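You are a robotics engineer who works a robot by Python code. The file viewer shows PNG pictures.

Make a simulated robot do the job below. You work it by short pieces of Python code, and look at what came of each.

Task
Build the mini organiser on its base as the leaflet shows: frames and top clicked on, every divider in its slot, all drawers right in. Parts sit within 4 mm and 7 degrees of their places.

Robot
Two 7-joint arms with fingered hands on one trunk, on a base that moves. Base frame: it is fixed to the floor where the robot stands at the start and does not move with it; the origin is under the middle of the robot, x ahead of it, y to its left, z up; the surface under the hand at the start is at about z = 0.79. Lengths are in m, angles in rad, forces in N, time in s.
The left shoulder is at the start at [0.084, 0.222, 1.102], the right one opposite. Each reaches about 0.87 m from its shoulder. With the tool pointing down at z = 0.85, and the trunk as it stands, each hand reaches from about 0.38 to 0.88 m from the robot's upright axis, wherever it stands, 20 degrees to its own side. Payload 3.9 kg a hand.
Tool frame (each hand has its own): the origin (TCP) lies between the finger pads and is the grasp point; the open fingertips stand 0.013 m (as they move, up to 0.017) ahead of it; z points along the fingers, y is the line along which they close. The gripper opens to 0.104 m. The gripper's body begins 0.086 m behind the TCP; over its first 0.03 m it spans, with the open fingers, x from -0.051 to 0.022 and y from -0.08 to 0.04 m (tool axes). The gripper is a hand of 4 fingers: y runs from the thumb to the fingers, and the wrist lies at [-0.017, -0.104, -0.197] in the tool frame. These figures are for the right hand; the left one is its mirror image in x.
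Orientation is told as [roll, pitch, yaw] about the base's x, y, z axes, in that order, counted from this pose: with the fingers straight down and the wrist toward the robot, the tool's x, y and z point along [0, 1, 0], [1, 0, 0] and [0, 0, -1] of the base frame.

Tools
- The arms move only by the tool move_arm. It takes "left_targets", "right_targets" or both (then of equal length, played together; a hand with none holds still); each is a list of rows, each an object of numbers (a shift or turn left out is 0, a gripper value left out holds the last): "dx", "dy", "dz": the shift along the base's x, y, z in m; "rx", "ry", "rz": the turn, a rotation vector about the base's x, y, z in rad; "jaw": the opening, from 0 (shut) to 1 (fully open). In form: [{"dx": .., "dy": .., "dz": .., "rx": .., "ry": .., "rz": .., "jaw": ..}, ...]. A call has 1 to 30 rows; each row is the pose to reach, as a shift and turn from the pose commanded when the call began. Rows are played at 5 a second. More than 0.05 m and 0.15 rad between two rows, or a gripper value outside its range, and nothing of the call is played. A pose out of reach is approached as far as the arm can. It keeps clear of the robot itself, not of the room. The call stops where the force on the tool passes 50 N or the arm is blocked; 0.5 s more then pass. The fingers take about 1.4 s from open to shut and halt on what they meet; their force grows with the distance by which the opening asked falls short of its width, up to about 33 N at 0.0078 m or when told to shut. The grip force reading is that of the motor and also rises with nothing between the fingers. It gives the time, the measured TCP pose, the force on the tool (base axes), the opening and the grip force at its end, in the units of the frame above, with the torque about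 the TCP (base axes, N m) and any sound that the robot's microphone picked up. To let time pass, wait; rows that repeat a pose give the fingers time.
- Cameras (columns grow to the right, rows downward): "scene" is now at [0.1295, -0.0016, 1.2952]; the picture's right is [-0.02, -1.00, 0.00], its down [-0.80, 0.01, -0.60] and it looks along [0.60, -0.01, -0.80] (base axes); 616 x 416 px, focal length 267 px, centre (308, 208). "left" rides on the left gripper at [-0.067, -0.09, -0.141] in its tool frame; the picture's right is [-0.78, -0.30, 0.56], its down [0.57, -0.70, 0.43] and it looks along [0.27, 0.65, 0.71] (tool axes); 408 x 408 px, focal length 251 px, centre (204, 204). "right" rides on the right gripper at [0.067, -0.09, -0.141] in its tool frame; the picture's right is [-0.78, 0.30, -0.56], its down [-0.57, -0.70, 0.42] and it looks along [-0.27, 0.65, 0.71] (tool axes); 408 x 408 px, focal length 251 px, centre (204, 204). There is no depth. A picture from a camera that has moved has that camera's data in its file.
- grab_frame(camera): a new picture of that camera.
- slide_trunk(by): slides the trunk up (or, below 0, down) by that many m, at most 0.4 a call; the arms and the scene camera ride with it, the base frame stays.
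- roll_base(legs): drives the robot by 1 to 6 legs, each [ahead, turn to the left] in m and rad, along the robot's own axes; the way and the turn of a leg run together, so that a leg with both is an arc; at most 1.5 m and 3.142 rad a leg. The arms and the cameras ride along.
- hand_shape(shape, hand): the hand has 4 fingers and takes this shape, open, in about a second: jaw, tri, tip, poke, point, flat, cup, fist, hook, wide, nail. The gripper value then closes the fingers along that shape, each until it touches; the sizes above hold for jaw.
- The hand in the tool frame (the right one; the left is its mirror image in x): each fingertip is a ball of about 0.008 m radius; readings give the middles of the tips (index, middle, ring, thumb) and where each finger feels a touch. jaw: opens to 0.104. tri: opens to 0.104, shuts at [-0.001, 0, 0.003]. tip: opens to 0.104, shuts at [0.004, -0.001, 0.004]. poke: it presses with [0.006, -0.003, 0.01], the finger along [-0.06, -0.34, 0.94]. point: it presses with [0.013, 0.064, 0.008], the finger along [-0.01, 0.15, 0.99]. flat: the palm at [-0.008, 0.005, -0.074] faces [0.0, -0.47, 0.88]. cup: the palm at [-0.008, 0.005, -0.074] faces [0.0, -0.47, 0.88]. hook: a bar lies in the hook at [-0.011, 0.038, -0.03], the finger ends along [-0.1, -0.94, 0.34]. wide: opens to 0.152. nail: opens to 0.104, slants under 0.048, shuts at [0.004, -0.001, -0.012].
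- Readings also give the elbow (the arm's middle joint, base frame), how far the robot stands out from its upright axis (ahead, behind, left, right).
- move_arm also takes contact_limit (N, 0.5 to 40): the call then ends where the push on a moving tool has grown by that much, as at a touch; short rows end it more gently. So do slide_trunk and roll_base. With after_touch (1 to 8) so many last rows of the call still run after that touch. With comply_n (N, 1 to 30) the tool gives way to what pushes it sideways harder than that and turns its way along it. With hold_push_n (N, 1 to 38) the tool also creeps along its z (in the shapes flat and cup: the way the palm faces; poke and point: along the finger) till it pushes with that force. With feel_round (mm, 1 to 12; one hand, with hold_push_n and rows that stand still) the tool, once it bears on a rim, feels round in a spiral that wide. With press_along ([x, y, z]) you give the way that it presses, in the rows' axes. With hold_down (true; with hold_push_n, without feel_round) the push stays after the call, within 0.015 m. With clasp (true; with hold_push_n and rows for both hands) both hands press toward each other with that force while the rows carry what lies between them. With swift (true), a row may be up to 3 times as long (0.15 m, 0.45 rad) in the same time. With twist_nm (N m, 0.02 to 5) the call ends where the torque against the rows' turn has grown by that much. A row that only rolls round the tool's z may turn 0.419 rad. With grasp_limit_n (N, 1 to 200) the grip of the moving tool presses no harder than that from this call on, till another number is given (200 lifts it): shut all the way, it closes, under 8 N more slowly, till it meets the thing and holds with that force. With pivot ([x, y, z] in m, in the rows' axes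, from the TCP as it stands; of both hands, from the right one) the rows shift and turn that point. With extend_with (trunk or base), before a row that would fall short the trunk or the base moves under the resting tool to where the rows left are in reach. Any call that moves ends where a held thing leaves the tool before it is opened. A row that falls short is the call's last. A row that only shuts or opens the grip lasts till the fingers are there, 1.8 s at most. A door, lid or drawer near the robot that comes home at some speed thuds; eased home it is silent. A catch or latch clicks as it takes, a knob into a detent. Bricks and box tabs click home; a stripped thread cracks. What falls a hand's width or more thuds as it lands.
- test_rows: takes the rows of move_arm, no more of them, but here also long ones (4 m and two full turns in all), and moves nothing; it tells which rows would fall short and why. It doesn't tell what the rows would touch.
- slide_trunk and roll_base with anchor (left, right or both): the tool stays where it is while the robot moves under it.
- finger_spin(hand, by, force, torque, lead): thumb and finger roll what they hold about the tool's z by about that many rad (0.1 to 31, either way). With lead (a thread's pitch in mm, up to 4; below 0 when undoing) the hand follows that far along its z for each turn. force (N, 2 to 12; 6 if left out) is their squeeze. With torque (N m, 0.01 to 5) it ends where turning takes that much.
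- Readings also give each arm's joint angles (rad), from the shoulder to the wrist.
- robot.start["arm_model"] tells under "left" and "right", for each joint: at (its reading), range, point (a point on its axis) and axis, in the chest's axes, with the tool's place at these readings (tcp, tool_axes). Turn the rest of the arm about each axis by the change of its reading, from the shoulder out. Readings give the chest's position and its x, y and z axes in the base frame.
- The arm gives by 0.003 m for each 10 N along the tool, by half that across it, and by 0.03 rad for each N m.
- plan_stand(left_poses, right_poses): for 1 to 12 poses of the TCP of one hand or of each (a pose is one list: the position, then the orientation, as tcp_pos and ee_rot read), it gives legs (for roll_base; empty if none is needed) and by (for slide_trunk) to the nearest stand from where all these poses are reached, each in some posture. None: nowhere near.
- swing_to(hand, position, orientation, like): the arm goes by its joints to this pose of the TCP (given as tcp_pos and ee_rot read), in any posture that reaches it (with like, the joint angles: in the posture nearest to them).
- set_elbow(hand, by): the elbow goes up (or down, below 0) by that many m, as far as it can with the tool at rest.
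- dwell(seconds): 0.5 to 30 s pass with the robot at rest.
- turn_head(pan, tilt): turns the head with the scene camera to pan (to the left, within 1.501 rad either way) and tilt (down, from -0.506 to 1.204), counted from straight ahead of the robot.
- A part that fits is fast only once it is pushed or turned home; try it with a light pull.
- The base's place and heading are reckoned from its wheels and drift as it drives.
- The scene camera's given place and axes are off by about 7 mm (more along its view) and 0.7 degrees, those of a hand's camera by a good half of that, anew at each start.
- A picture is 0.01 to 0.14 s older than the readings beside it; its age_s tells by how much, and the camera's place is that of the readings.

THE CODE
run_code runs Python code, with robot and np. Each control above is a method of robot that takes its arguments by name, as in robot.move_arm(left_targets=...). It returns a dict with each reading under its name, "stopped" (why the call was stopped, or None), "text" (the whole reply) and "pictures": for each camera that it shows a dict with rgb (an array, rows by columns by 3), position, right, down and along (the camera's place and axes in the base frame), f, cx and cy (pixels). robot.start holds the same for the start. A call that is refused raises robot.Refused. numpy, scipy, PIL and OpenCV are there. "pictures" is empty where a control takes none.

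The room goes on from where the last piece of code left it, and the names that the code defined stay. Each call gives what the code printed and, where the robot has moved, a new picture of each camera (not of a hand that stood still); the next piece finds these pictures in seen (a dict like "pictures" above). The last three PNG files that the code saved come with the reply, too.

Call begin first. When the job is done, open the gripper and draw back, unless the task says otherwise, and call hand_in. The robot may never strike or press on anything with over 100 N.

Request:
begin()

```text
The code runs in /workdir/runs/start0.
clock: 0.0
left_tcp_pos: [0.583, 0.2109, 1.0188]
left_ee_rot: [0.0, 0.001, -0.001]
left_ft_force: [0.6, -1.0, -0.8]
left_ft_torque: [-0.02, 0.01, -0.01]
left_finger_gap: 0.1035
left_grip_force: 0.1
left_shape: jaw
left_fingertips: [[-0.0119, 0.0592, 0.0025], [0.0103, 0.0598, 0.0043], [0.0354, 0.0592, -0.0006], [-0.0003, -0.0597, 0.0011]]
left_joint angles: [0.73, 0.459, -0.126, 2.033, 0.445, -2.005, 0.508]
left_elbow: [0.2948, 0.3203, 0.9299]
right_tcp_pos: [0.5402, -0.2753, 1.124]
right_ee_rot: [0.0, -0.001, 0.001]
right_ft_force: [-0.1, 0.1, -0.3]
right_ft_torque: [0.0, -0.02, 0.03]
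right_finger_gap: 0.1036
right_grip_force: 0.1
right_shape: jaw
right_fingertips: [[0.0123, 0.0593, 0.0029], [-0.0115, 0.0601, 0.0037], [-0.0352, 0.0601, -0.0002], [-0.0001, -0.0607, 0.0008]]
right_joint angles: [0.876, 1.262, -0.175, 2.098, 1.278, -1.782, 0.799]
right_elbow: [0.2342, -0.4691, 1.0914]
trunk travel left (down, up): [-0.55, 0.39]
robot x, y, heading: [0.0025, 0.0022, 0.0]
stands out: [0.659, 0.235, 0.389, 0.549]
chest position: [0.0003, 0.001, 1.097]
chest axes: [[1.0, 0.0, -0.0002], [0.0, 1.0, 0.0], [0.0002, 0.0, 1.0]]
head pan, tilt: [-0.019, 0.922]
at 0 s; pictures: scene, right, left
```

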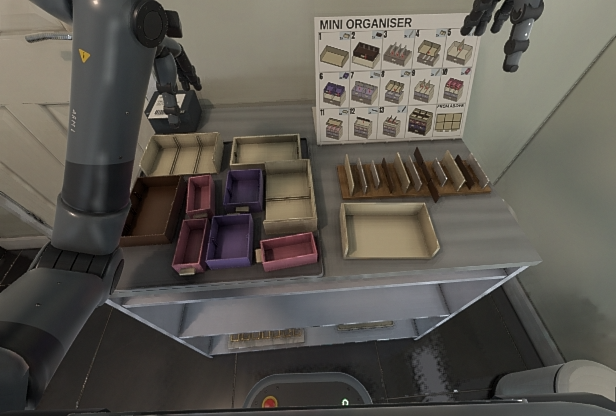

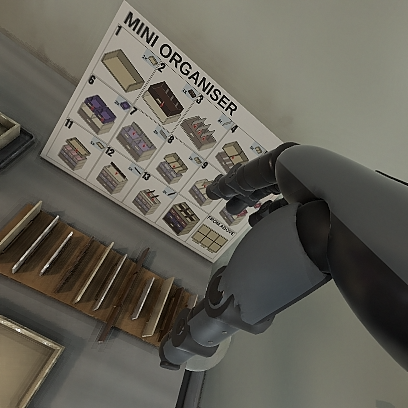

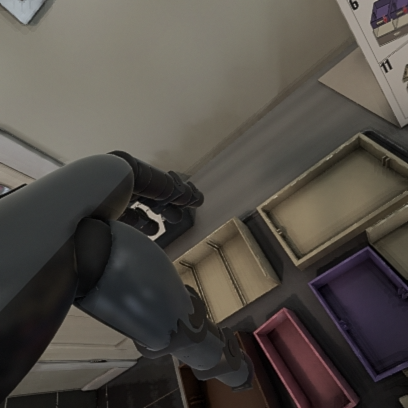

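```python
import numpy as np, cv2, json, time
from PIL import Image
print(robot.start.keys())
P=robot.start['pictures']
for k,v in P.items():
    print(k,{kk:(vv if kk!='rgb' else vv.shape) for kk,vv in v.items()})
print(robot.start['arm_model'])
def up(img,name,box=None,s=3):
    if box is not None:
        x0,y0,x1,y1=box; img=img[y0:y1,x0:x1]
    im=cv2.resize(np.ascontiguousarray(img),None,fx=s,fy=s,interpolation=cv2.INTER_CUBIC)
    Image.fromarray(im).save(name)
up(P['scene']['rgb'],'a.png',(300,5,490,150),7)
up(P['scene']['rgb'],'b.png',(100,110,520,300),3.5)
up(P['right']['rgb'],'c.png',(30,0,300,280),4)
```

```text
dict_keys(['stopped', 'text', 'clock', 'left_tcp_pos', 'left_ee_rot', 'left_ft_force', 'left_ft_torque', 'left_finger_gap', 'left_grip_force', 'left_shape', 'left_fingertips', 'left_joint angles', 'left_elbow', 'right_tcp_pos', 'right_ee_rot', 'right_ft_force', 'right_ft_torque', 'right_finger_gap', 'right_grip_force', 'right_shape', 'right_fingertips', 'right_joint angles', 'right_elbow', 'trunk travel left (down, up)', 'robot x, y, heading', 'stands out', 'chest position', 'chest axes', 'head pan, tilt', 'pictures', 'arm_model'])
scene {'position': array([ 0.1295, -0.0016,  1.2952]), 'right': array([-0.0187, -0.9998,  0.    ]), 'down': array([-0.7968,  0.0149, -0.604 ]), 'along': array([ 0.6039, -0.0112, -0.797 ]), 'f': 267.1, 'cx': 308.0, 'cy': 208.0, 'age_s': 0.104, 'rgb': (416, 616, 3)}
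right {'position': array([ 0.45  , -0.21  ,  1.2644]), 'right': array([ 0.2956, -0.7763,  0.5568]), 'down': array([-0.701 , -0.5722, -0.4256]), 'along': array([ 0.6491, -0.2644, -0.7133]), 'f': 250.6, 'cx': 204.0, 'cy': 204.0, 'age_s': 0.113, 'rgb': (408, 408, 3)}
left {'position': array([0.4919, 0.1442, 1.1583]), 'right': array([-0.2954, -0.7767, -0.5565]), 'down': array([-0.7013,  0.5718, -0.4258]), 'along': array([ 0.6488,  0.2644, -0.7135]), 'f': 250.6, 'cx': 204.0, 'cy': 204.0, 'age_s': 0.103, 'rgb': (408, 408, 3)}
{'left': {'at': [0.72902, 0.45937, -0.12549, 2.03296, 0.44593, -2.00469, 0.50824], 'range': [[-1.15192, 2.96706], [-0.40143, 2.56563], [-2.56563, 2.56563], [0.03491, 2.51327], [-2.86234, 2.86234], [-2.00713, 2.00713], [-3.00197, 3.00197]], 'point': [[0.0698, 0.1536, 0.0001], [0.0835, 0.2216, 0.0051], [0.1406, 0.2536, -0.0519], [0.2962, 0.3191, -0.1674], [0.3652, 0.2767, -0.0886], [0.4774, 0.2283, 0.1177], [0.5105, 0.2283, 0.0738]], 'axis': [[0.0001, -0.9554, -0.2955], [0.7457, -0.1968, 0.6366], [-0.6579, -0.3692, 0.6564], [0.0116, -0.8764, -0.4814], [-0.3808, 0.4413, -0.8126], [-0.3883, -0.8739, -0.2926], [-0.6014, -0.0003, 0.799]], 'slides': [False, False, False, False, False, False, False], 'tcp': [0.5817, 0.2115, -0.0789], 'tool_axes': [[-0.0005, 1.0, 0.0], [1.0, 0.0005, -0.0005], [-0.0005, 0.0, -1.0]]}, 'right': {'at': [0.87668, 1.26257, -0.17541, 2.09736, 1.27758, -1.78163, 0.79884], 'range': [[-1.15192, 2.96706], [-0.40143, 2.56563], [-2.56563, 2.56563], [0.03491, 2.51327], [-2.86234, 2.86234], [-2.00713, 2.00713], [-3.00197, 3.00197]], 'point': [[0.0698, -0.1535, 0.0001], [0.0856, -0.2208, 0.0072], [0.1237, -0.2982, -0.0021], [0.2346, -0.4701, -0.0056], [0.3027, -0.4123, 0.0638], [0.435, -0.2928, 0.2242], [0.4681, -0.2928, 0.1803]], 'axis': [[-0.0001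, -0.9553, 0.2956], [-0.6396, -0.2272, -0.7344], [0.4392, -0.8921, -0.1065], [-0.5097, -0.3451, 0.7881], [0.4189, 0.7006, 0.5777], [0.5721, -0.6976, 0.4313], [0.6019, -0.0001, -0.7986]], 'slides': [False, False, False, False, False, False, False], 'tcp': [0.5395, -0.2761, 0.0276], 'tool_axes': [[0.0002, 1.0, 0.0], [1.0, -0.0002, 0.0001], [0.0001, 0.0, -1.0]]}}
at 0 s; pictures: a.png, b.png, c.png
```

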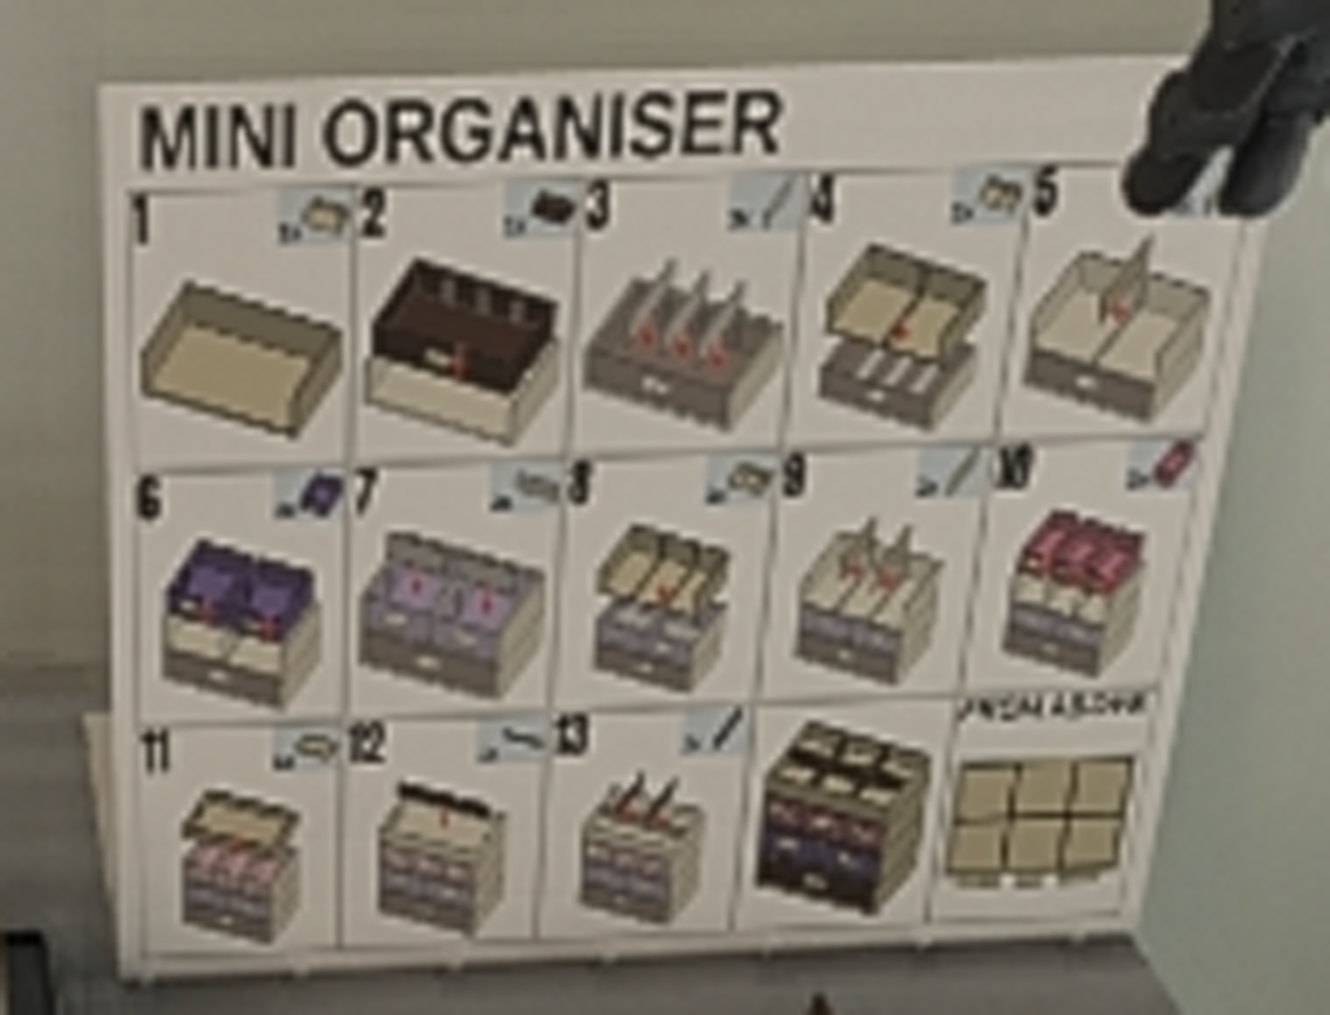

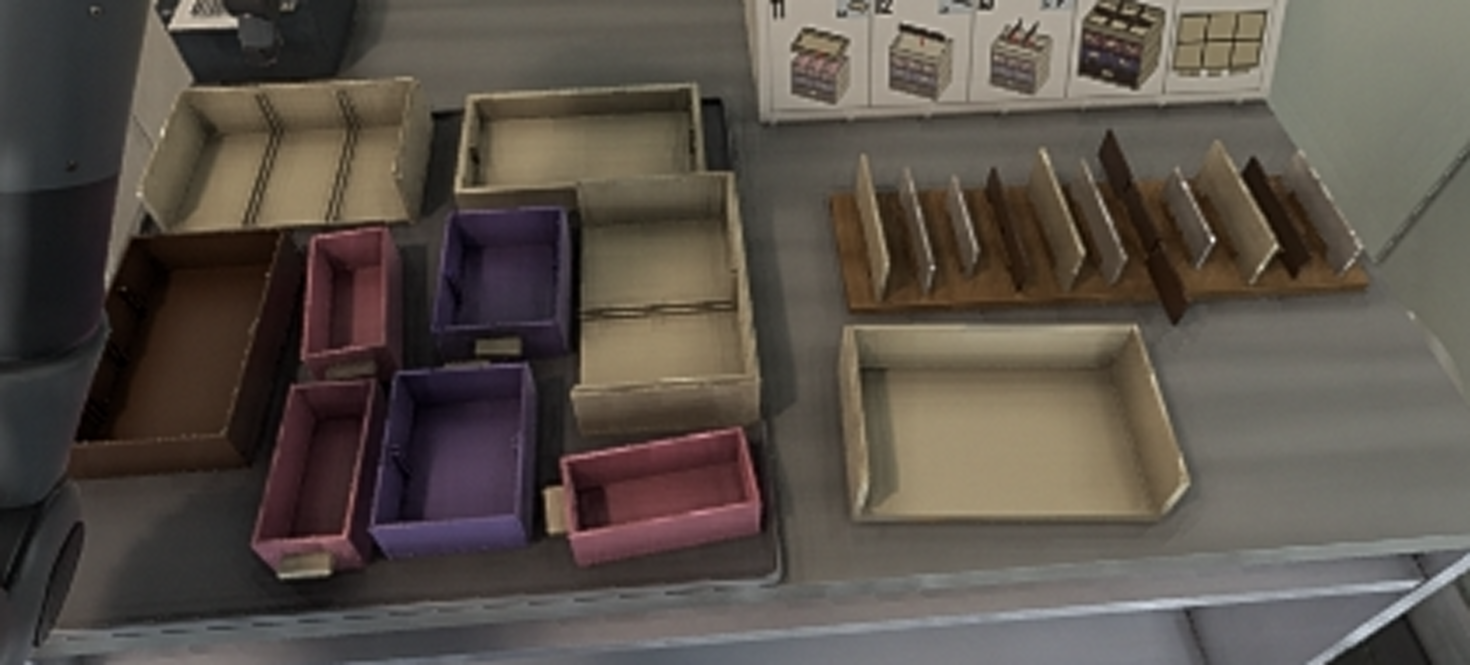

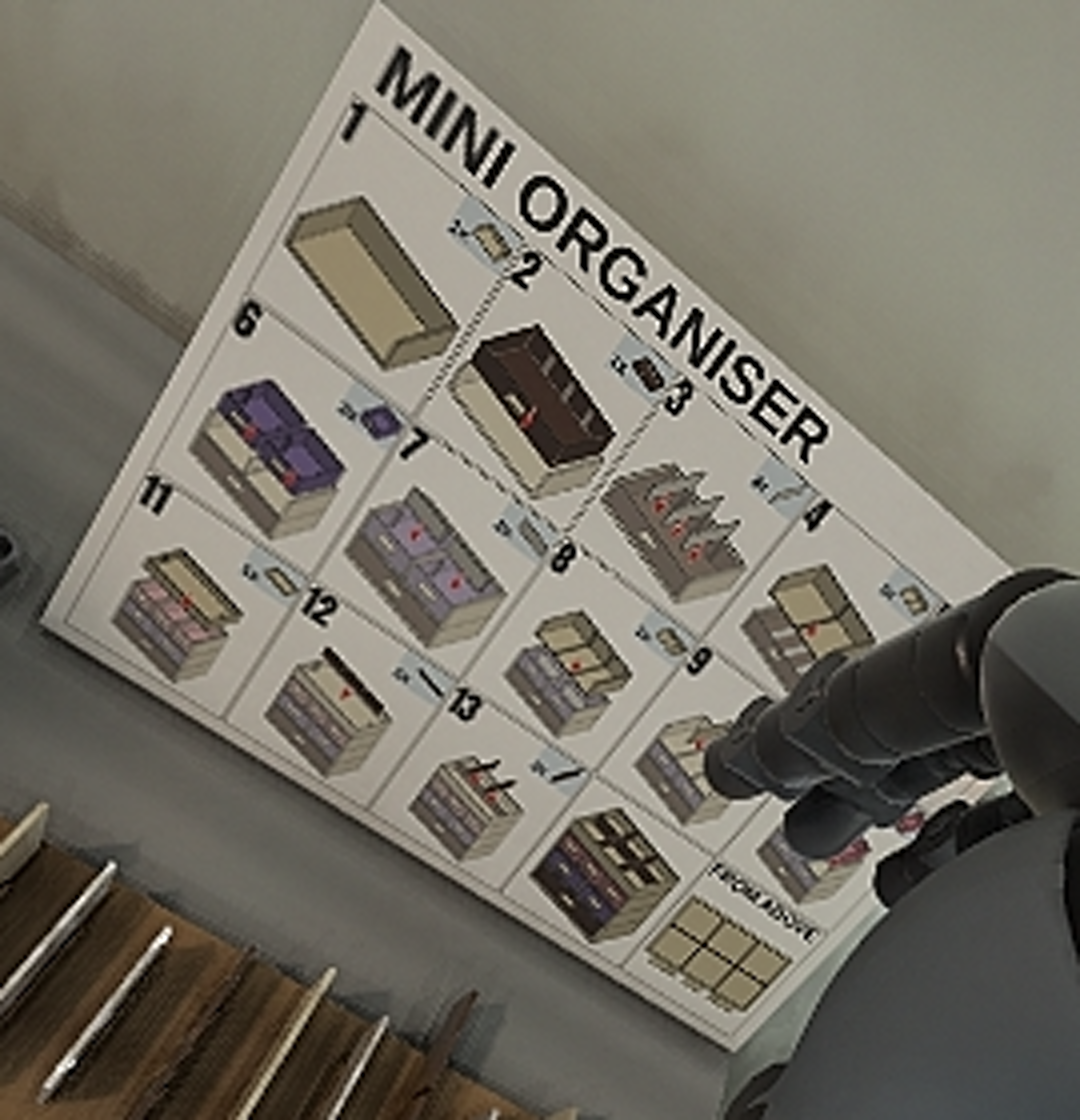

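```python
lib = r'''
import numpy as np, cv2, json, time, pickle
from PIL import Image
from scipy.spatial.transform import Rotation as Rot
R0=np.array([[0,1,0],[1,0,0],[0,0,-1.]]).T
def rpy2R(r): return Rot.from_euler('xyz',r).as_matrix()@R0
def R2rpy(R): return Rot.from_matrix(R@R0.T).as_euler('xyz')
def rv(v): return Rot.from_rotvec(v).as_matrix()
def Rz(a): return rv([0,0,a])
def Ry(a): return rv([0,a,0])
def Rx(a): return rv([a,0,0])
def A(*a): return np.array(a,float)
def up(img,name,box=None,s=3):
    if box is not None:
        x0,y0,x1,y1=box; img=img[y0:y1,x0:x1]
    im=cv2.resize(np.ascontiguousarray(img),None,fx=s,fy=s,interpolation=cv2.INTER_CUBIC)
    if name: Image.fromarray(im).save(name)
    return im
def ray(c,u,v):
    d=np.asarray(c['along'])+(u-c['cx'])/c['f']*np.asarray(c['right'])+(v-c['cy'])/c['f']*np.asarray(c['down'])
    return d/np.linalg.norm(d)
def hit(c,u,v,z):
    d=ray(c,u,v); p=np.asarray(c['position']); return p+d*(z-p[2])/d[2]
def proj(c,X):
    X=np.asarray(X,float)-np.asarray(c['position'])
    z=X@np.asarray(c['along'])
    return np.stack([c['cx']+c['f']*(X@np.asarray(c['right']))/z,c['cy']+c['f']*(X@np.asarray(c['down']))/z],-1)
def tri(obs):
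    M=np.zeros((3,3));b=np.zeros(3)
    for c,u,v in obs:
        d=ray(c,u,v);Q=np.eye(3)-np.outer(d,d);M+=Q;b+=Q@np.asarray(c['position'])
    X=np.linalg.solve(M,b)
    return X,[np.round(proj(c,X)-[u,v],1) for c,u,v in obs]
def gam(img,g=0.6):
    return (255*(img/255.)**g).astype(np.uint8)
'''
open('lib0.py','w').write(lib); exec(lib)
np.set_printoptions(precision=4,suppress=True,linewidth=160)
c=P['scene']
def B(u,v): return 100+u/3.5,110+v/3.5
for n,(u,v,z) in dict(base_fl=(852,522,.79),base_fr=(1165,522,.79),base_bl=(862,368,.793),base_br=(1112,368,.793),rack_fl=(850,312,.79),rack_fr=(1368,290,.79),rack_bl=(832,195,.80),
   tab_f1=(100,635,.79),tab_f2=(1460,538,.79),leaf_l=(762,122,.79),leaf_r=(1268,100,.79),brown_fr=(248,468,.79),brown_fl=(72,478,.79),pink3=(580,565,.79),fr3=(165,230,.79),top=(460,205,.79)).items():
    print(n,hit(c,*B(u,v),z))
print(hit(c,541,262,.79),hit(c,105,295,.79))
import os; print(os.getcwd(), os.cpu_count())
import inspect
print([m for m in dir(robot) if not m.startswith('_')])
```

```text
base_fl [ 0.378  -0.0796  0.79  ]
base_fr [ 0.3745 -0.2649  0.79  ]
base_bl [ 0.4877 -0.0968  0.793 ]
base_br [ 0.4846 -0.2619  0.793 ]
rack_fl [ 0.5378 -0.094   0.79  ]
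rack_fr [ 0.5509 -0.4629  0.79  ]
rack_bl [ 0.6435 -0.0897  0.8   ]
tab_f1 [0.3179 0.3393 0.79  ]
tab_f2 [ 0.3611 -0.4345  0.79  ]
leaf_l [ 0.7408 -0.041   0.79  ]
leaf_r [ 0.7612 -0.4694  0.79  ]
brown_fr [0.4213 0.2886 0.79  ]
brown_fl [0.4163 0.3941 0.79  ]
pink3 [0.3539 0.0793 0.79  ]
fr3 [0.626  0.4095 0.79  ]
top [0.6483 0.1934 0.79  ]
[ 0.3639 -0.4855  0.79  ] [0.3118 0.3815 0.79  ]
/workdir/runs/start0 2
['Refused', 'start']
at 0 s; pictures: none, as the robot has not moved
```

```python
lib1 = r'''
LOG=[]
PICS=[]
def note(r):
    global S
    if 'left_tcp_pos' in r: S=dict(S,**r) if 'S' in globals() else r
    else:
        S=dict(S,**{k:v for k,v in r.items() if k not in('pictures',)})
    return r
def pose(h): return np.array(S[h+'_tcp_pos'],float), rpy2R(S[h+'_ee_rot'])
def st(h,r=None):
    r=r or S
    print(h,'p',np.array(r[h+'_tcp_pos']),'rpy',r[h+'_ee_rot'],'F',r[h+'_ft_force'],'T',r[h+'_ft_torque'],'gap',r[h+'_finger_gap'],'gf',r[h+'_grip_force'],'stop',r.get('stopped'))
    for l in r['text'].split('\n'):
        if any(w in l.lower() for w in ('sound','click','thud','heard','short','touch','felt','sank','left the')): print('   >>',l)
def mkrows(dp,dr,n,jaw=None,j0=None):
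    rows=[]
    for i in range(1,n+1):
        t=i/n
        d=dict(dx=float(dp[0]*t),dy=float(dp[1]*t),dz=float(dp[2]*t),rx=float(dr[0]*t),ry=float(dr[1]*t),rz=float(dr[2]*t))
        if jaw is not None: d['jaw']=float(jaw)
        rows.append(d)
    return rows
def rel(h,dp=(0,0,0),dr=(0,0,0),jaw=None,step=0.03,rstep=0.1,hold=0,quiet=False,**kw):
    dp=np.array(dp,float);dr=np.array(dr,float)
    n=max(1,int(np.ceil(max(np.linalg.norm(dp)/step,np.linalg.norm(dr)/rstep)-1e-9)))
    k=int(np.ceil(n/(30-hold)))
    for i in range(k):
        rows=mkrows(dp/k,dr/k,int(np.ceil(n/k)),jaw)
        if i==k-1: rows+= [rows[-1]]*hold
        r=note(robot.move_arm(**{h+'_targets':rows},**kw))
        if r['stopped']: break
    if not quiet or r['stopped']: st(h,r)
    return r
def delta(h,p=None,R=None):
    p0,Rc=pose(h)
    dp=np.zeros(3) if p is None else np.array(p,float)-p0
    dr=np.zeros(3) if R is None else Rot.from_matrix(R@Rc.T).as_rotvec()
    return dp,dr
def go(h,p=None,R=None,**kw):
    dp,dr=delta(h,p,R)
    return rel(h,dp,dr,**kw)
def test(h,p=None,R=None,n=6):
    dp,dr=delta(h,p,R)
    r=robot.test_rows(**{h+'_targets':mkrows(dp,dr,n)})
    print(r['text']); return r
def grab(cam,n=1):
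    r=robot.grab_frame(camera=cam); c=dict(r['pictures'][cam])
    if n>1:
        acc=c['rgb'].astype(np.float32)
        for i in range(n-1): acc+=robot.grab_frame(camera=cam)['pictures'][cam]['rgb']
        c['rgb']=np.clip(acc/n+0.5,0,255).astype(np.uint8)
    c['cam']=cam; c['id']=len(PICS)
    for h in('left','right'): c[h+'_pose']=pose(h)
    c['chest']=(S['chest position'],S['chest axes']); c['head']=S['head pan, tilt']; c['base']=S['robot x, y, heading']
    PICS.append(c); return c
'''
open('lib1.py','w').write(lib1); exec(lib1)
S=dict(robot.start)
r=robot.grab_frame(camera='scene'); print(r.keys()); print(r['text'])
ims=[]
for pan,tilt in [(-0.9,0.6),(0.9,0.6),(0,0.92)]:
    r=note(robot.turn_head(pan=pan,tilt=tilt))
    c=grab('scene'); ims.append(c['rgb'])
print(r['text'])
Image.fromarray(np.hstack(ims[:2])).save('a.png')
```

```text
dict_keys(['stopped', 'text', 'taken', 'pictures'])
taken
clock: 5.4
left_tcp_pos: [0.583, 0.2109, 1.0189]
left_ee_rot: [0.0, -0.001, -0.001]
left_ft_force: [0.4, 0.3, -0.4]
left_ft_torque: [-0.01, 0.01, 0.02]
left_finger_gap: 0.1035
left_grip_force: 0.0
left_shape: jaw
left_fingertips: [[-0.0119, 0.0592, 0.0025], [0.0103, 0.0598, 0.0043], [0.0354, 0.0592, -0.0006], [-0.0003, -0.0597, 0.0011]]
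left_joint angles: [0.73, 0.459, -0.126, 2.033, 0.445, -2.005, 0.508]
left_elbow: [0.2948, 0.3203, 0.9299]
right_tcp_pos: [0.5402, -0.2752, 1.124]
right_ee_rot: [0.0, -0.001, 0.001]
right_ft_force: [-0.4, -0.4, -0.3]
right_ft_torque: [-0.02, 0.0, 0.0]
right_finger_gap: 0.1036
right_grip_force: 0.0
right_shape: jaw
right_fingertips: [[0.0123, 0.0593, 0.0029], [-0.0115, 0.0601, 0.0037], [-0.0352, 0.0601, -0.0002], [-0.0001, -0.0607, 0.0008]]
right_joint angles: [0.876, 1.262, -0.175, 2.098, 1.278, -1.782, 0.799]
right_elbow: [0.2342, -0.4691, 1.0914]
trunk travel left (down, up): [-0.55, 0.39]
robot x, y, heading: [0.0025, 0.0022, 0.0]
stands out: [0.659, 0.235, 0.389, 0.549]
chest position: [0.0003, 0.001, 1.097]
chest axes: [[1.0, 0.0, -0.0002], [0.0, 1.0, 0.0001], [0.0002, -0.0001, 1.0]]
head pan, tilt: [0.0, 0.92]
at 5 s; pictures: scene, a.png
```

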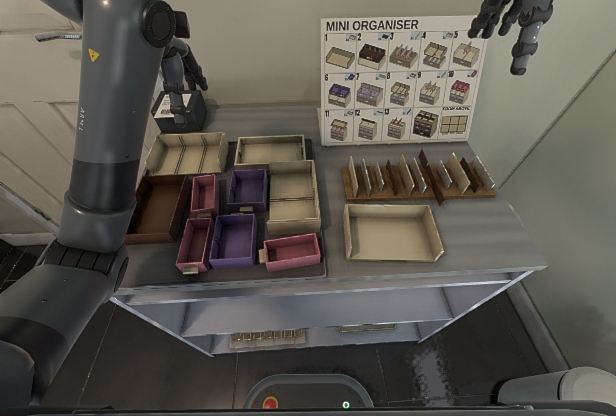

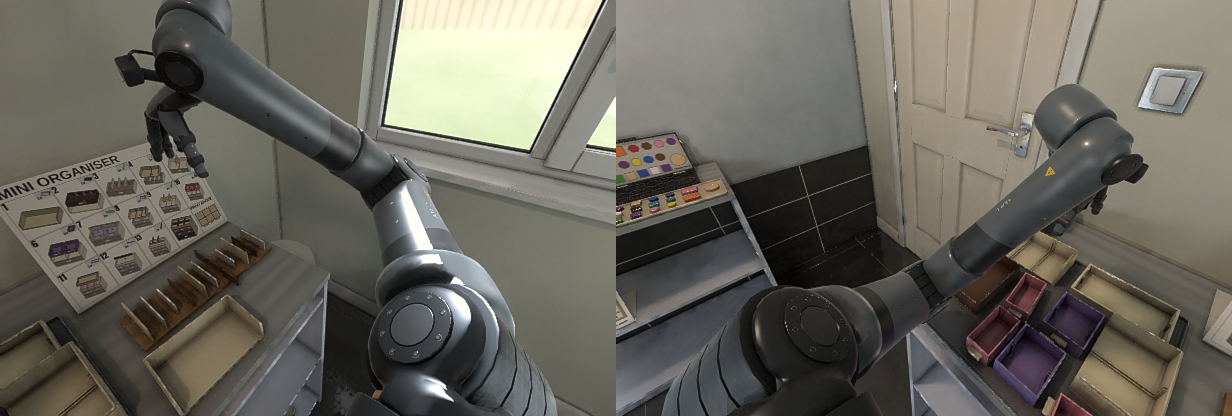

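```python
c=PICS[2]
print('right wall',hit(c,545,352,0),hit(c,515,300,0))
c=PICS[0]
print(hit(c,340,285,0),hit(c,375,302,0))
c=PICS[1]
print('back wall',hit(c,905-616,247,0),hit(c,880-616,228,0))
# leaflet corners by triangulation
cs=P['scene'];cr=P['right']
print(tri([(cs,300+100/7,5+88/7),(cr,30+378/4,0)]))
print(tri([(cs,300+122/7,5+980/7),(cr,30+42/4,622/4)]))
print(tri([(cs,300+1135/7,5+930/7),(cr,30+733/4,1050/4)]))
test('right',A(0.58,-0.33,1.05),rpy2R([0,0,0]))
```

```text
right wall [ 0.334  -1.0244  0.    ] [ 0.5578 -1.      0.    ]
[ 0.6333 -1.0551  0.    ] [ 0.4075 -1.0772  0.    ]
back wall [0.895  1.2856 0.    ] [0.8665 1.5888 0.    ]
(array([ 0.8951, -0.0323,  1.0528]), [array([0.4, 1.5]), array([ 0.3, -2.4])])
(array([ 0.7313, -0.0414,  0.7951]), [array([0.6, 0.6]), array([-0.3, -1.3])])
(array([ 0.7333, -0.4503,  0.8141]), [array([0.9, 0.2]), array([-0.7, -1. ])])
every row is in reach
right fingertips at the last pose, as now bent (base frame): [[0.638, -0.319, 1.048], [0.639, -0.342, 1.047], [0.638, -0.366, 1.051], [0.519, -0.331, 1.05]]
at 5 s; pictures: scene
```

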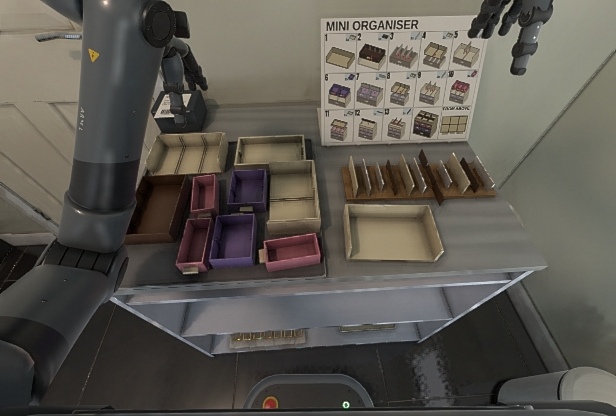

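```python
def rectify(c,O,U,V,w,h,res):
    us=np.arange(int(w/res))*res; vs=np.arange(int(h/res))*res
    X=np.asarray(O)[None,None]+us[None,:,None]*np.asarray(U)[None,None]+vs[:,None,None]*np.asarray(V)[None,None]
    uv=proj(c,X).astype(np.float32)-0.5
    return cv2.remap(c['rgb'],uv[...,0],uv[...,1],cv2.INTER_CUBIC)
LO=A(0.895,-0.03,1.06);LU=A(0,-1,0);LV=A(-0.53,0,-0.848)
r=go('right',A(0.68,-0.22,0.97),rpy2R([0,0,0]),jaw=0.2)
c1=grab('right',3)
r=go('right',A(0.68,-0.42,0.97))
c2=grab('right',3)
Image.fromarray(rectify(c1,LO,LU,LV,0.3,0.33,0.00028)).save('a.png')
Image.fromarray(rectify(c2,LO+LU*0.16,LU,LV,0.3,0.33,0.00028)).save('b.png')
print(S['right_joint angles'],S['right_elbow'],S['chest position'])
```

```text
right p [ 0.6804 -0.2214  0.97  ] rpy [0.0, 0.003, 0.0] F [0.0, 0.4, 0.9] T [-0.04, 0.0, 0.03] gap 0.0199 gf 0.0 stop None
right p [ 0.6788 -0.4203  0.9706] rpy [0.002, 0.0, -0.001] F [-0.7, 0.4, -0.7] T [0.04, 0.03, -0.01] gap 0.0226 gf 0.0 stop None
[0.784, 1.171, -0.415, 1.508, 1.114, -1.283, 0.339] [0.2417, -0.458, 1.0541] [0.0002, -0.0004, 1.0982]
at 9 s; pictures: scene, right, a.png, b.png
```

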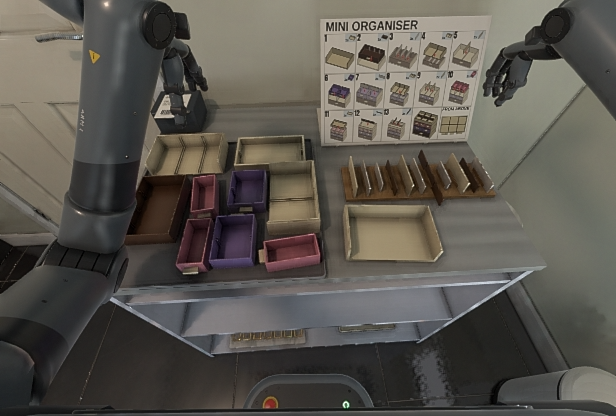

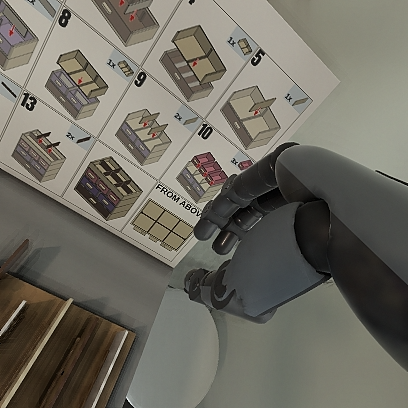

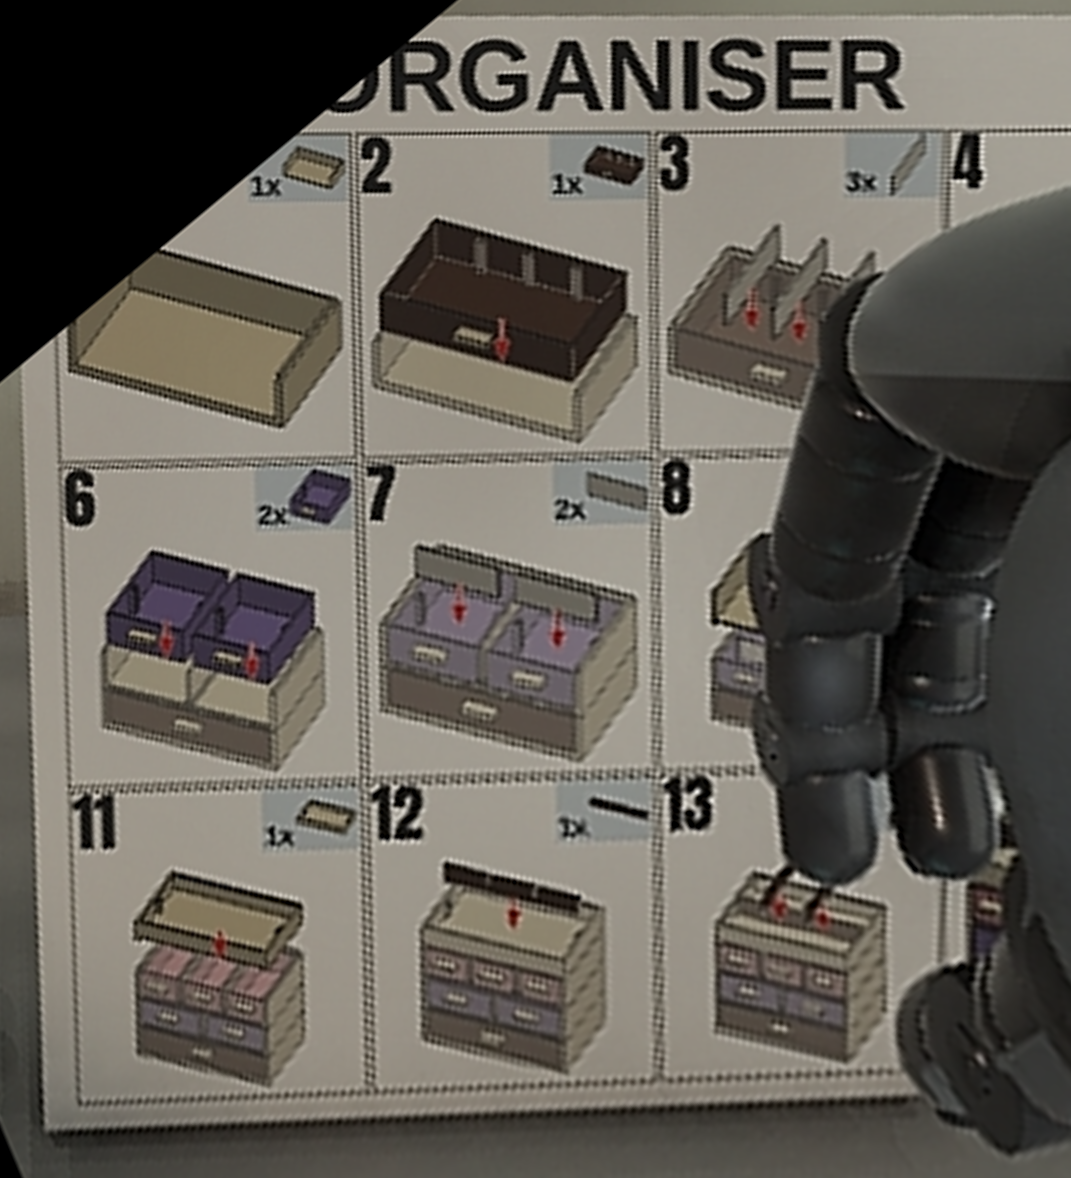

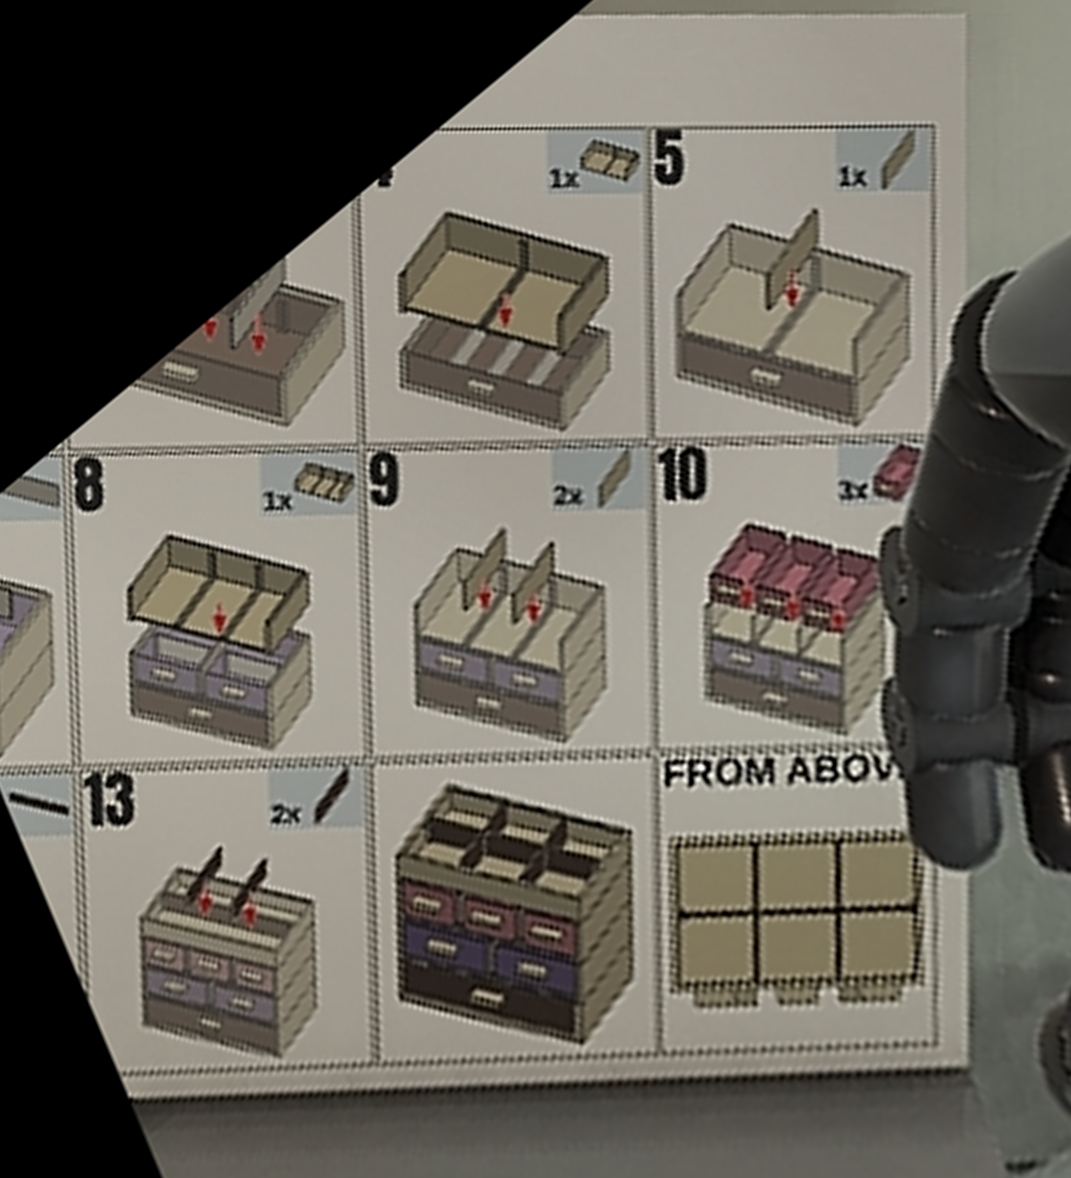

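```python
lib2=r'''
from scipy.optimize import least_squares
AM=robot.start['arm_model']
def fk(h,q,chest=None,pts=False):
    m=AM[h]; R=np.eye(3); t=np.zeros(3); Ps=[]
    for i in range(7):
        a=np.array(m['axis'][i]);p=np.array(m['point'][i])
        Ps.append(R@p+t)
        Ri=rv(a/np.linalg.norm(a)*(q[i]-m['at'][i]))
        t=t+R@(p-Ri@p); R=R@Ri
    c=np.array(S['chest position']) if chest is None else np.array(chest)
    p=R@np.array(m['tcp'])+t+c; Rt=R@np.array(m['tool_axes']).T
    if pts: return p,Rt,np.array(Ps)+c
    return p,Rt
def ik(h,p,R,chest=None,q0=None,w=0.02):
    m=AM[h]; lo,hi=np.array(m['range']).T; mid=(lo+hi)/2; hw=(hi-lo)/2
    if q0 is None: q0=np.array(S[h+'_joint angles'])
    q0=np.clip(q0,lo+1e-3,hi-1e-3)
    def f(q):
        pp,RR=fk(h,q,chest)
        return np.r_[(pp-p)*10,Rot.from_matrix(RR@R.T).as_rotvec()*2,w*((q-mid)/hw)**4]
    s=least_squares(f,q0,bounds=(lo,hi),max_nfev=60)
    pp,RR=fk(h,s.x,chest)
    return s.x,np.linalg.norm(pp-p),np.linalg.norm(Rot.from_matrix(RR@R.T).as_rotvec()),np.min(np.minimum(s.x-lo,hi-s.x))
'''
open('lib2.py','w').write(lib2); exec(lib2)
print(fk('right',S['right_joint angles'])[0],S['right_tcp_pos'])
t=time.time()
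for cz in (1.097,1.2,1.3):
  print('chest',cz)
  for h,p,yaws in [('right',(0.43,-0.17,0.85),(0,1.57,-1.57)),('right',(0.43,-0.17,1.02),(0,1.57,-1.57)),('right',(0.6,-0.42,0.85),(1.57,)),('left',(0.43,-0.17,0.85),(0,-1.57)),('left',(0.43,-0.17,1.0),(0,-1.57)),('left',(0.68,0.33,0.85),(0,-1.57,1.57)),('right',(0.5,0.1,0.85),(0,1.57))]:
    for y in yaws:
        q,e,er,mg=ik(h,A(*p),rpy2R([0,0,y]),chest=(0,0,cz))
        print(' ',h,p,y,'err %.3f %.3f margin %.2f'%(e,er,mg),np.round(q,2),np.round(fk(h,q,(0,0,cz),True)[2][3],2))
print(time.time()-t)
```

```text
[ 0.6789 -0.4194  0.9707] [0.6788, -0.4203, 0.9706]
chest 1.097
  right (0.43, -0.17, 0.85) 0 err 0.000 0.000 margin 0.06 [-0.08 -0.06 -0.38  2.45 -0.28 -1.77  0.18] [ 0.08 -0.2   0.81]
  right (0.43, -0.17, 0.85) 1.57 err 0.000 0.000 margin 0.25 [ 0.39  1.29 -0.4   2.27  1.78 -1.21 -0.71] [ 0.17 -0.49  1.03]
  right (0.43, -0.17, 0.85) -1.57 err 0.009 0.078 margin 0.00 [ 1.29  1.07 -1.38  2.31  1.4  -2.01  3.  ] [ 0.31 -0.41  1.11]
  right (0.43, -0.17, 1.02) 0 err 0.018 0.083 margin 0.00 [ 0.71  0.99 -0.25  2.51  1.1  -2.01  1.14] [ 0.25 -0.44  1.01]
  right (0.43, -0.17, 1.02) 1.57 err 0.000 0.000 margin 0.30 [ 0.73  1.42 -0.24  2.21  2.16 -1.41 -0.56] [ 0.19 -0.49  1.1 ]
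  right (0.43, -0.17, 1.02) -1.57 err 0.000 0.000 margin 0.17 [ 2.52  1.05 -2.09  2.26  2.11 -1.67  2.83] [ 0.23 -0.33  1.36]
  right (0.6, -0.42, 0.85) 1.57 err 0.000 0.000 margin 0.41 [ 1.04  1.15 -0.89  0.95  2.09 -1.59 -1.58] [ 0.28 -0.44  1.08]
  left (0.43, -0.17, 0.85) 0 err 0.000 0.000 margin 0.54 [ 1.72  0.31 -1.66  1.96  0.97 -1.46  2.13] [0.38 0.18 1.15]
  left (0.43, -0.17, 0.85) -1.57 err 0.000 0.000 margin 0.61 [ 1.17  0.49 -1.18  1.91  1.27 -1.03  0.01] [0.36 0.27 1.02]
  left (0.43, -0.17, 1.0) 0 err 0.000 0.000 margin 0.52 [ 2.17  0.48 -1.57  2.    1.45 -1.36  2.  ] [0.33 0.19 1.29]
  left (0.43, -0.17, 1.0) -1.57 err 0.000 0.000 margin 0.60 [ 1.47  0.57 -1.02  1.91  1.59 -1.15  0.07] [0.38 0.27 1.12]
  left (0.68, 0.33, 0.85) 0 err 0.000 0.000 margin 0.63 [ 0.56  0.61 -0.15  1.57  0.53 -1.38  0.29] [0.25 0.37 0.92]
  left (0.68, 0.33, 0.85) -1.57 err 0.002 0.010 margin 0.33 [ 1.28  0.65 -0.59  0.36  1.61 -1.68 -1.64] [0.36 0.32 1.08]
  left (0.68, 0.33, 0.85) 1.57 err 0.000 0.000 margin 0.26 [ 1.   -0.04  0.41  0.89 -0.89 -1.75  1.41] [0.33 0.18 0.96]
  right (0.5, 0.1, 0.85) 0 err 0.000 0.000 margin 0.52 [ 1.62  0.55 -1.66  2.    0.88 -1.37  1.95] [ 0.38 -0.26  1.14]
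  right (0.5, 0.1, 0.85) 1.57 err 0.000 0.000 margin 0.70 [ 1.17  0.64 -1.12  1.82  1.49 -1.02 -0.26] [ 0.35 -0.32  1.04]
chest 1.2
  right (0.43, -0.17, 0.85) 0 err 0.000 0.000 margin 0.13 [-0.04  0.86 -0.69  2.39  0.06 -1.34  1.02] [ 0.08 -0.43  1.  ]
  right (0.43, -0.17, 0.85) 1.57 err 0.000 0.000 margin 0.36 [ 0.3   1.16 -0.58  2.16  1.57 -1.1  -0.83] [ 0.16 -0.48  1.09]
  right (0.43, -0.17, 0.85) -1.57 err 0.005 0.044 margin 0.00 [ 0.97  0.92 -1.39  2.17  1.03 -2.01  3.  ] [ 0.3  -0.4   1.12]
  right (0.43, -0.17, 1.02) 0 err 0.000 0.000 margin 0.00 [ 0.16 -0.22 -0.3   2.47 -0.4  -2.01  0.04] [ 0.14 -0.15  0.93]
  right (0.43, -0.17, 1.02) 1.57 err 0.000 0.000 margin 0.23 [ 0.5   1.36 -0.32  2.28  1.95 -1.27 -0.65] [ 0.18 -0.49  1.16]
  right (0.43, -0.17, 1.02) -1.57 err 0.000 0.000 margin 0.02 [ 2.36  0.91 -2.19  2.32  1.95 -1.45  2.99] [ 0.27 -0.3   1.44]
  right (0.6, -0.42, 0.85) 1.57 err 0.000 0.000 margin 0.47 [ 0.94  0.95 -0.81  0.72  1.94 -1.54 -1.74] [ 0.3  -0.41  1.13]
  left (0.43, -0.17, 0.85) 0 err 0.000 0.000 margin 0.53 [ 1.4   0.2  -1.73  1.8   0.67 -1.48  2.09] [0.37 0.18 1.15]
  left (0.43, -0.17, 0.85) -1.57 err 0.000 0.000 margin 0.75 [ 0.9   0.36 -1.19  1.77  1.05 -1.01 -0.14] [0.32 0.26 1.04]
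  left (0.43, -0.17, 1.0) 0 err 0.000 0.000 margin 0.52 [ 1.83  0.36 -1.6   2.    1.1  -1.47  2.1 ] [0.37 0.18 1.29]
  left (0.43, -0.17, 1.0) -1.57 err 0.000 0.000 margin 0.58 [ 1.25  0.51 -1.12  1.93  1.35 -1.08  0.04] [0.37 0.27 1.15]
  left (0.68, 0.33, 0.85) 0 err 0.000 0.000 margin 0.94 [ 0.48  0.71 -0.4   1.46  0.59 -1.07  0.41] [0.23 0.39 1.02]
  left (0.68, 0.33, 0.85) -1.57 err 0.010 0.055 margin 0.33 [ 1.14  0.6  -0.6   0.36  1.59 -1.51 -1.74] [0.35 0.31 1.14]
  left (0.68, 0.33, 0.85) 1.57 err 0.000 0.000 margin 0.40 [ 0.88  0.02  0.24  0.73 -0.71 -1.61  1.61] [0.32 0.2  1.04]
  right (0.5, 0.1, 0.85) 0 err 0.000 0.000 margin 0.59 [ 1.22  0.44 -1.61  1.82  0.53 -1.41  1.85] [ 0.36 -0.26  1.12]
  right (0.5, 0.1, 0.85) 1.57 err 0.000 0.000 margin 0.82 [ 0.98  0.53 -1.16  1.69  1.32 -0.95 -0.38] [ 0.33 -0.3   1.08]
chest 1.3
  right (0.43, -0.17, 0.85) 0 err 0.000 0.000 margin 0.39 [-0.02  0.87 -0.87  2.13 -0.09 -1.08  1.18] [ 0.08 -0.43  1.1 ]
  right (0.43, -0.17, 0.85) 1.57 err 0.000 0.000 margin 0.56 [ 0.3   1.04 -0.76  1.95  1.47 -0.97 -0.97] [ 0.16 -0.46  1.15]
  right (0.43, -0.17, 0.85) -1.57 err 0.000 0.000 margin 0.00 [ 0.82  0.76 -1.48  1.93  0.81 -1.91  3.  ] [ 0.29 -0.37  1.16]
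  right (0.43, -0.17, 1.02) 0 err 0.000 0.000 margin 0.09 [-0.16  0.01 -0.4   2.42 -0.25 -1.65  0.24] [ 0.05 -0.21  1.01]
  right (0.43, -0.17, 1.02) 1.57 err 0.000 0.000 margin 0.27 [ 0.35  1.24 -0.45  2.24  1.7  -1.18 -0.75] [ 0.16 -0.49  1.22]
  right (0.43, -0.17, 1.02) -1.57 err 0.008 0.075 margin 0.00 [ 1.18  1.03 -1.38  2.28  1.28 -2.01  3.  ] [ 0.31 -0.41  1.28]
  right (0.6, -0.42, 0.85) 1.57 err 0.010 0.053 margin 0.33 [ 0.91  0.68 -0.53  0.36  1.59 -1.47 -1.96] [ 0.32 -0.35  1.19]
  left (0.43, -0.17, 0.85) 0 err 0.000 0.000 margin 0.48 [ 0.79  0.08 -1.54  1.48  0.12 -1.47  1.74] [0.28 0.19 1.09]
  left (0.43, -0.17, 0.85) -1.57 err 0.000 0.000 margin 0.70 [ 0.83  0.29 -1.32  1.55  1.01 -0.82 -0.25] [0.3  0.25 1.12]
  left (0.43, -0.17, 1.0) 0 err 0.000 0.000 margin 0.50 [ 1.52  0.25 -1.67  1.89  0.79 -1.51  2.09] [0.38 0.18 1.29]
  left (0.43, -0.17, 1.0) -1.57 err 0.000 0.000 margin 0.67 [ 0.98  0.4  -1.14  1.84  1.11 -1.07 -0.08] [0.33 0.27 1.16]
  left (0.68, 0.33, 0.85) 0 err 0.000 0.000 margin 0.97 [ 0.46  0.57 -0.42  1.2   0.49 -0.85  0.34] [0.23 0.36 1.09]
  left (0.68, 0.33, 0.85) -1.57 err 0.025 0.133 margin 0.33 [ 1.01  0.54 -0.62  0.36  1.59 -1.3  -1.82] [0.34 0.31 1.2 ]
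  left (0.68, 0.33, 0.85) 1.57 err 0.000 0.000 margin 0.51 [ 0.95  0.35 -1.01  0.55  0.51 -1.44  2.06] [0.33 0.26 1.16]
  right (0.5, 0.1, 0.85) 0 err 0.000 0.000 margin 0.65 [ 0.72  0.24 -1.37  1.52  0.08 -1.35  1.55] [ 0.28 -0.24  1.09]
  right (0.5, 0.1, 0.85) 1.57 err 0.000 0.000 margin 0.79 [ 0.83  0.39 -1.18  1.46  1.24 -0.87 -0.55] [ 0.31 -0.28  1.13]
7.139536619186401
at 9 s; pictures: none, as the robot has not moved
```

```python
r=note(robot.slide_trunk(by=0.1)); st('right'); st('left'); print(S['chest position'])
def sheet(cs,name,s=1.0,cols=3,g=1.0):
    ims=[up(gam(c['rgb'],g),None,None,s) for c in cs]
    for im,c in zip(ims,cs): cv2.putText(im,str(c['id']),(5,20),cv2.FONT_HERSHEY_SIMPLEX,0.7,(255,255,0),2)
    while len(ims)%cols: ims.append(ims[0]*0)
    Image.fromarray(np.vstack([np.hstack(ims[i:i+cols]) for i in range(0,len(ims),cols)])).save(name)
views=[((0.64,-0.40,1.0),(0,0,0.6)),((0.66,-0.33,0.98),(0,0,1.1)),((0.64,-0.25,0.96),(0,0,1.57)),((0.58,-0.36,0.95),(0,0,1.57)),((0.52,-0.25,0.93),(0,0,1.57)),((0.45,-0.17,0.92),(0,0,1.57)),
       ((0.50,-0.20,0.93),(-0.35,0,1.2)),((0.48,-0.25,0.93),(0,0,0.7)),((0.55,-0.30,0.93),(0,0,0.0))]
cs=[]
for p,o in views:
    r=go('right',A(*p),rpy2R(o),step=0.04,rstep=0.12,hold=1)
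    if r['stopped']: break
    cs.append(grab('right',2))
sheet(cs,'a.png',1.2)
```

```text
right p [ 0.6784 -0.4205  1.0691] rpy [0.0, 0.0, -0.001] F [-0.1, 0.1, -0.7] T [0.04, 0.01, 0.01] gap 0.0226 gf 0.0 stop None
left p [0.5827 0.2117 1.1167] rpy [0.0, 0.001, -0.001] F [-0.2, 0.0, -0.3] T [-0.01, 0.03, 0.0] gap 0.1035 gf 0.1 stop None
[-0.0005, 0.0, 1.1973]
right p [ 0.6408 -0.3993  1.0029] rpy [-0.002, 0.0, 0.597] F [-0.8, -0.6, -0.1] T [0.01, 0.01, 0.01] gap 0.0226 gf 0.1 stop None
right p [ 0.6596 -0.329   0.9781] rpy [0.0, -0.002, 1.107] F [-0.8, 0.7, 0.5] T [-0.01, 0.01, 0.0] gap 0.0227 gf 0.0 stop None
right p [ 0.639  -0.2506  0.9586] rpy [0.005, 0.002, 1.569] F [1.0, -0.1, 0.4] T [0.01, 0.01, 0.04] gap 0.0227 gf 0.0 stop None
right p [ 0.5802 -0.3613  0.9499] rpy [-0.002, -0.002, 1.565] F [-0.4, -0.2, 0.1] T [0.04, -0.01, -0.01] gap 0.0227 gf 0.0 stop None
right p [ 0.5213 -0.2491  0.9325] rpy [-0.004, 0.006, 1.574] F [-0.2, -0.5, -0.4] T [-0.03, 0.0, 0.01] gap 0.0227 gf 0.1 stop None
right p [ 0.4494 -0.1686  0.919 ] rpy [0.005, -0.001, 1.572] F [-0.3, 0.0, 0.1] T [-0.02, -0.02, 0.02] gap 0.0227 gf 0.1 stop None
right p [ 0.4999 -0.2007  0.9296] rpy [-0.353, -0.003, 1.201] F [-0.2, 0.2, -0.4] T [0.02, 0.01, 0.0] gap 0.0227 gf 0.1 stop None
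right p [ 0.4791 -0.2498  0.9317] rpy [0.0, 0.0, 0.695] F [0.2, -0.1, 0.6] T [0.02, -0.01, -0.02] gap 0.0227 gf 0.0 stop None
right p [ 0.5505 -0.3012  0.9296] rpy [0.001, -0.001, 0.001] F [-0.2, 0.4, 0.1] T [-0.03, -0.02, 0.02] gap 0.0227 gf 0.0 stop None
at 25 s; pictures: scene, right, left, a.png
```

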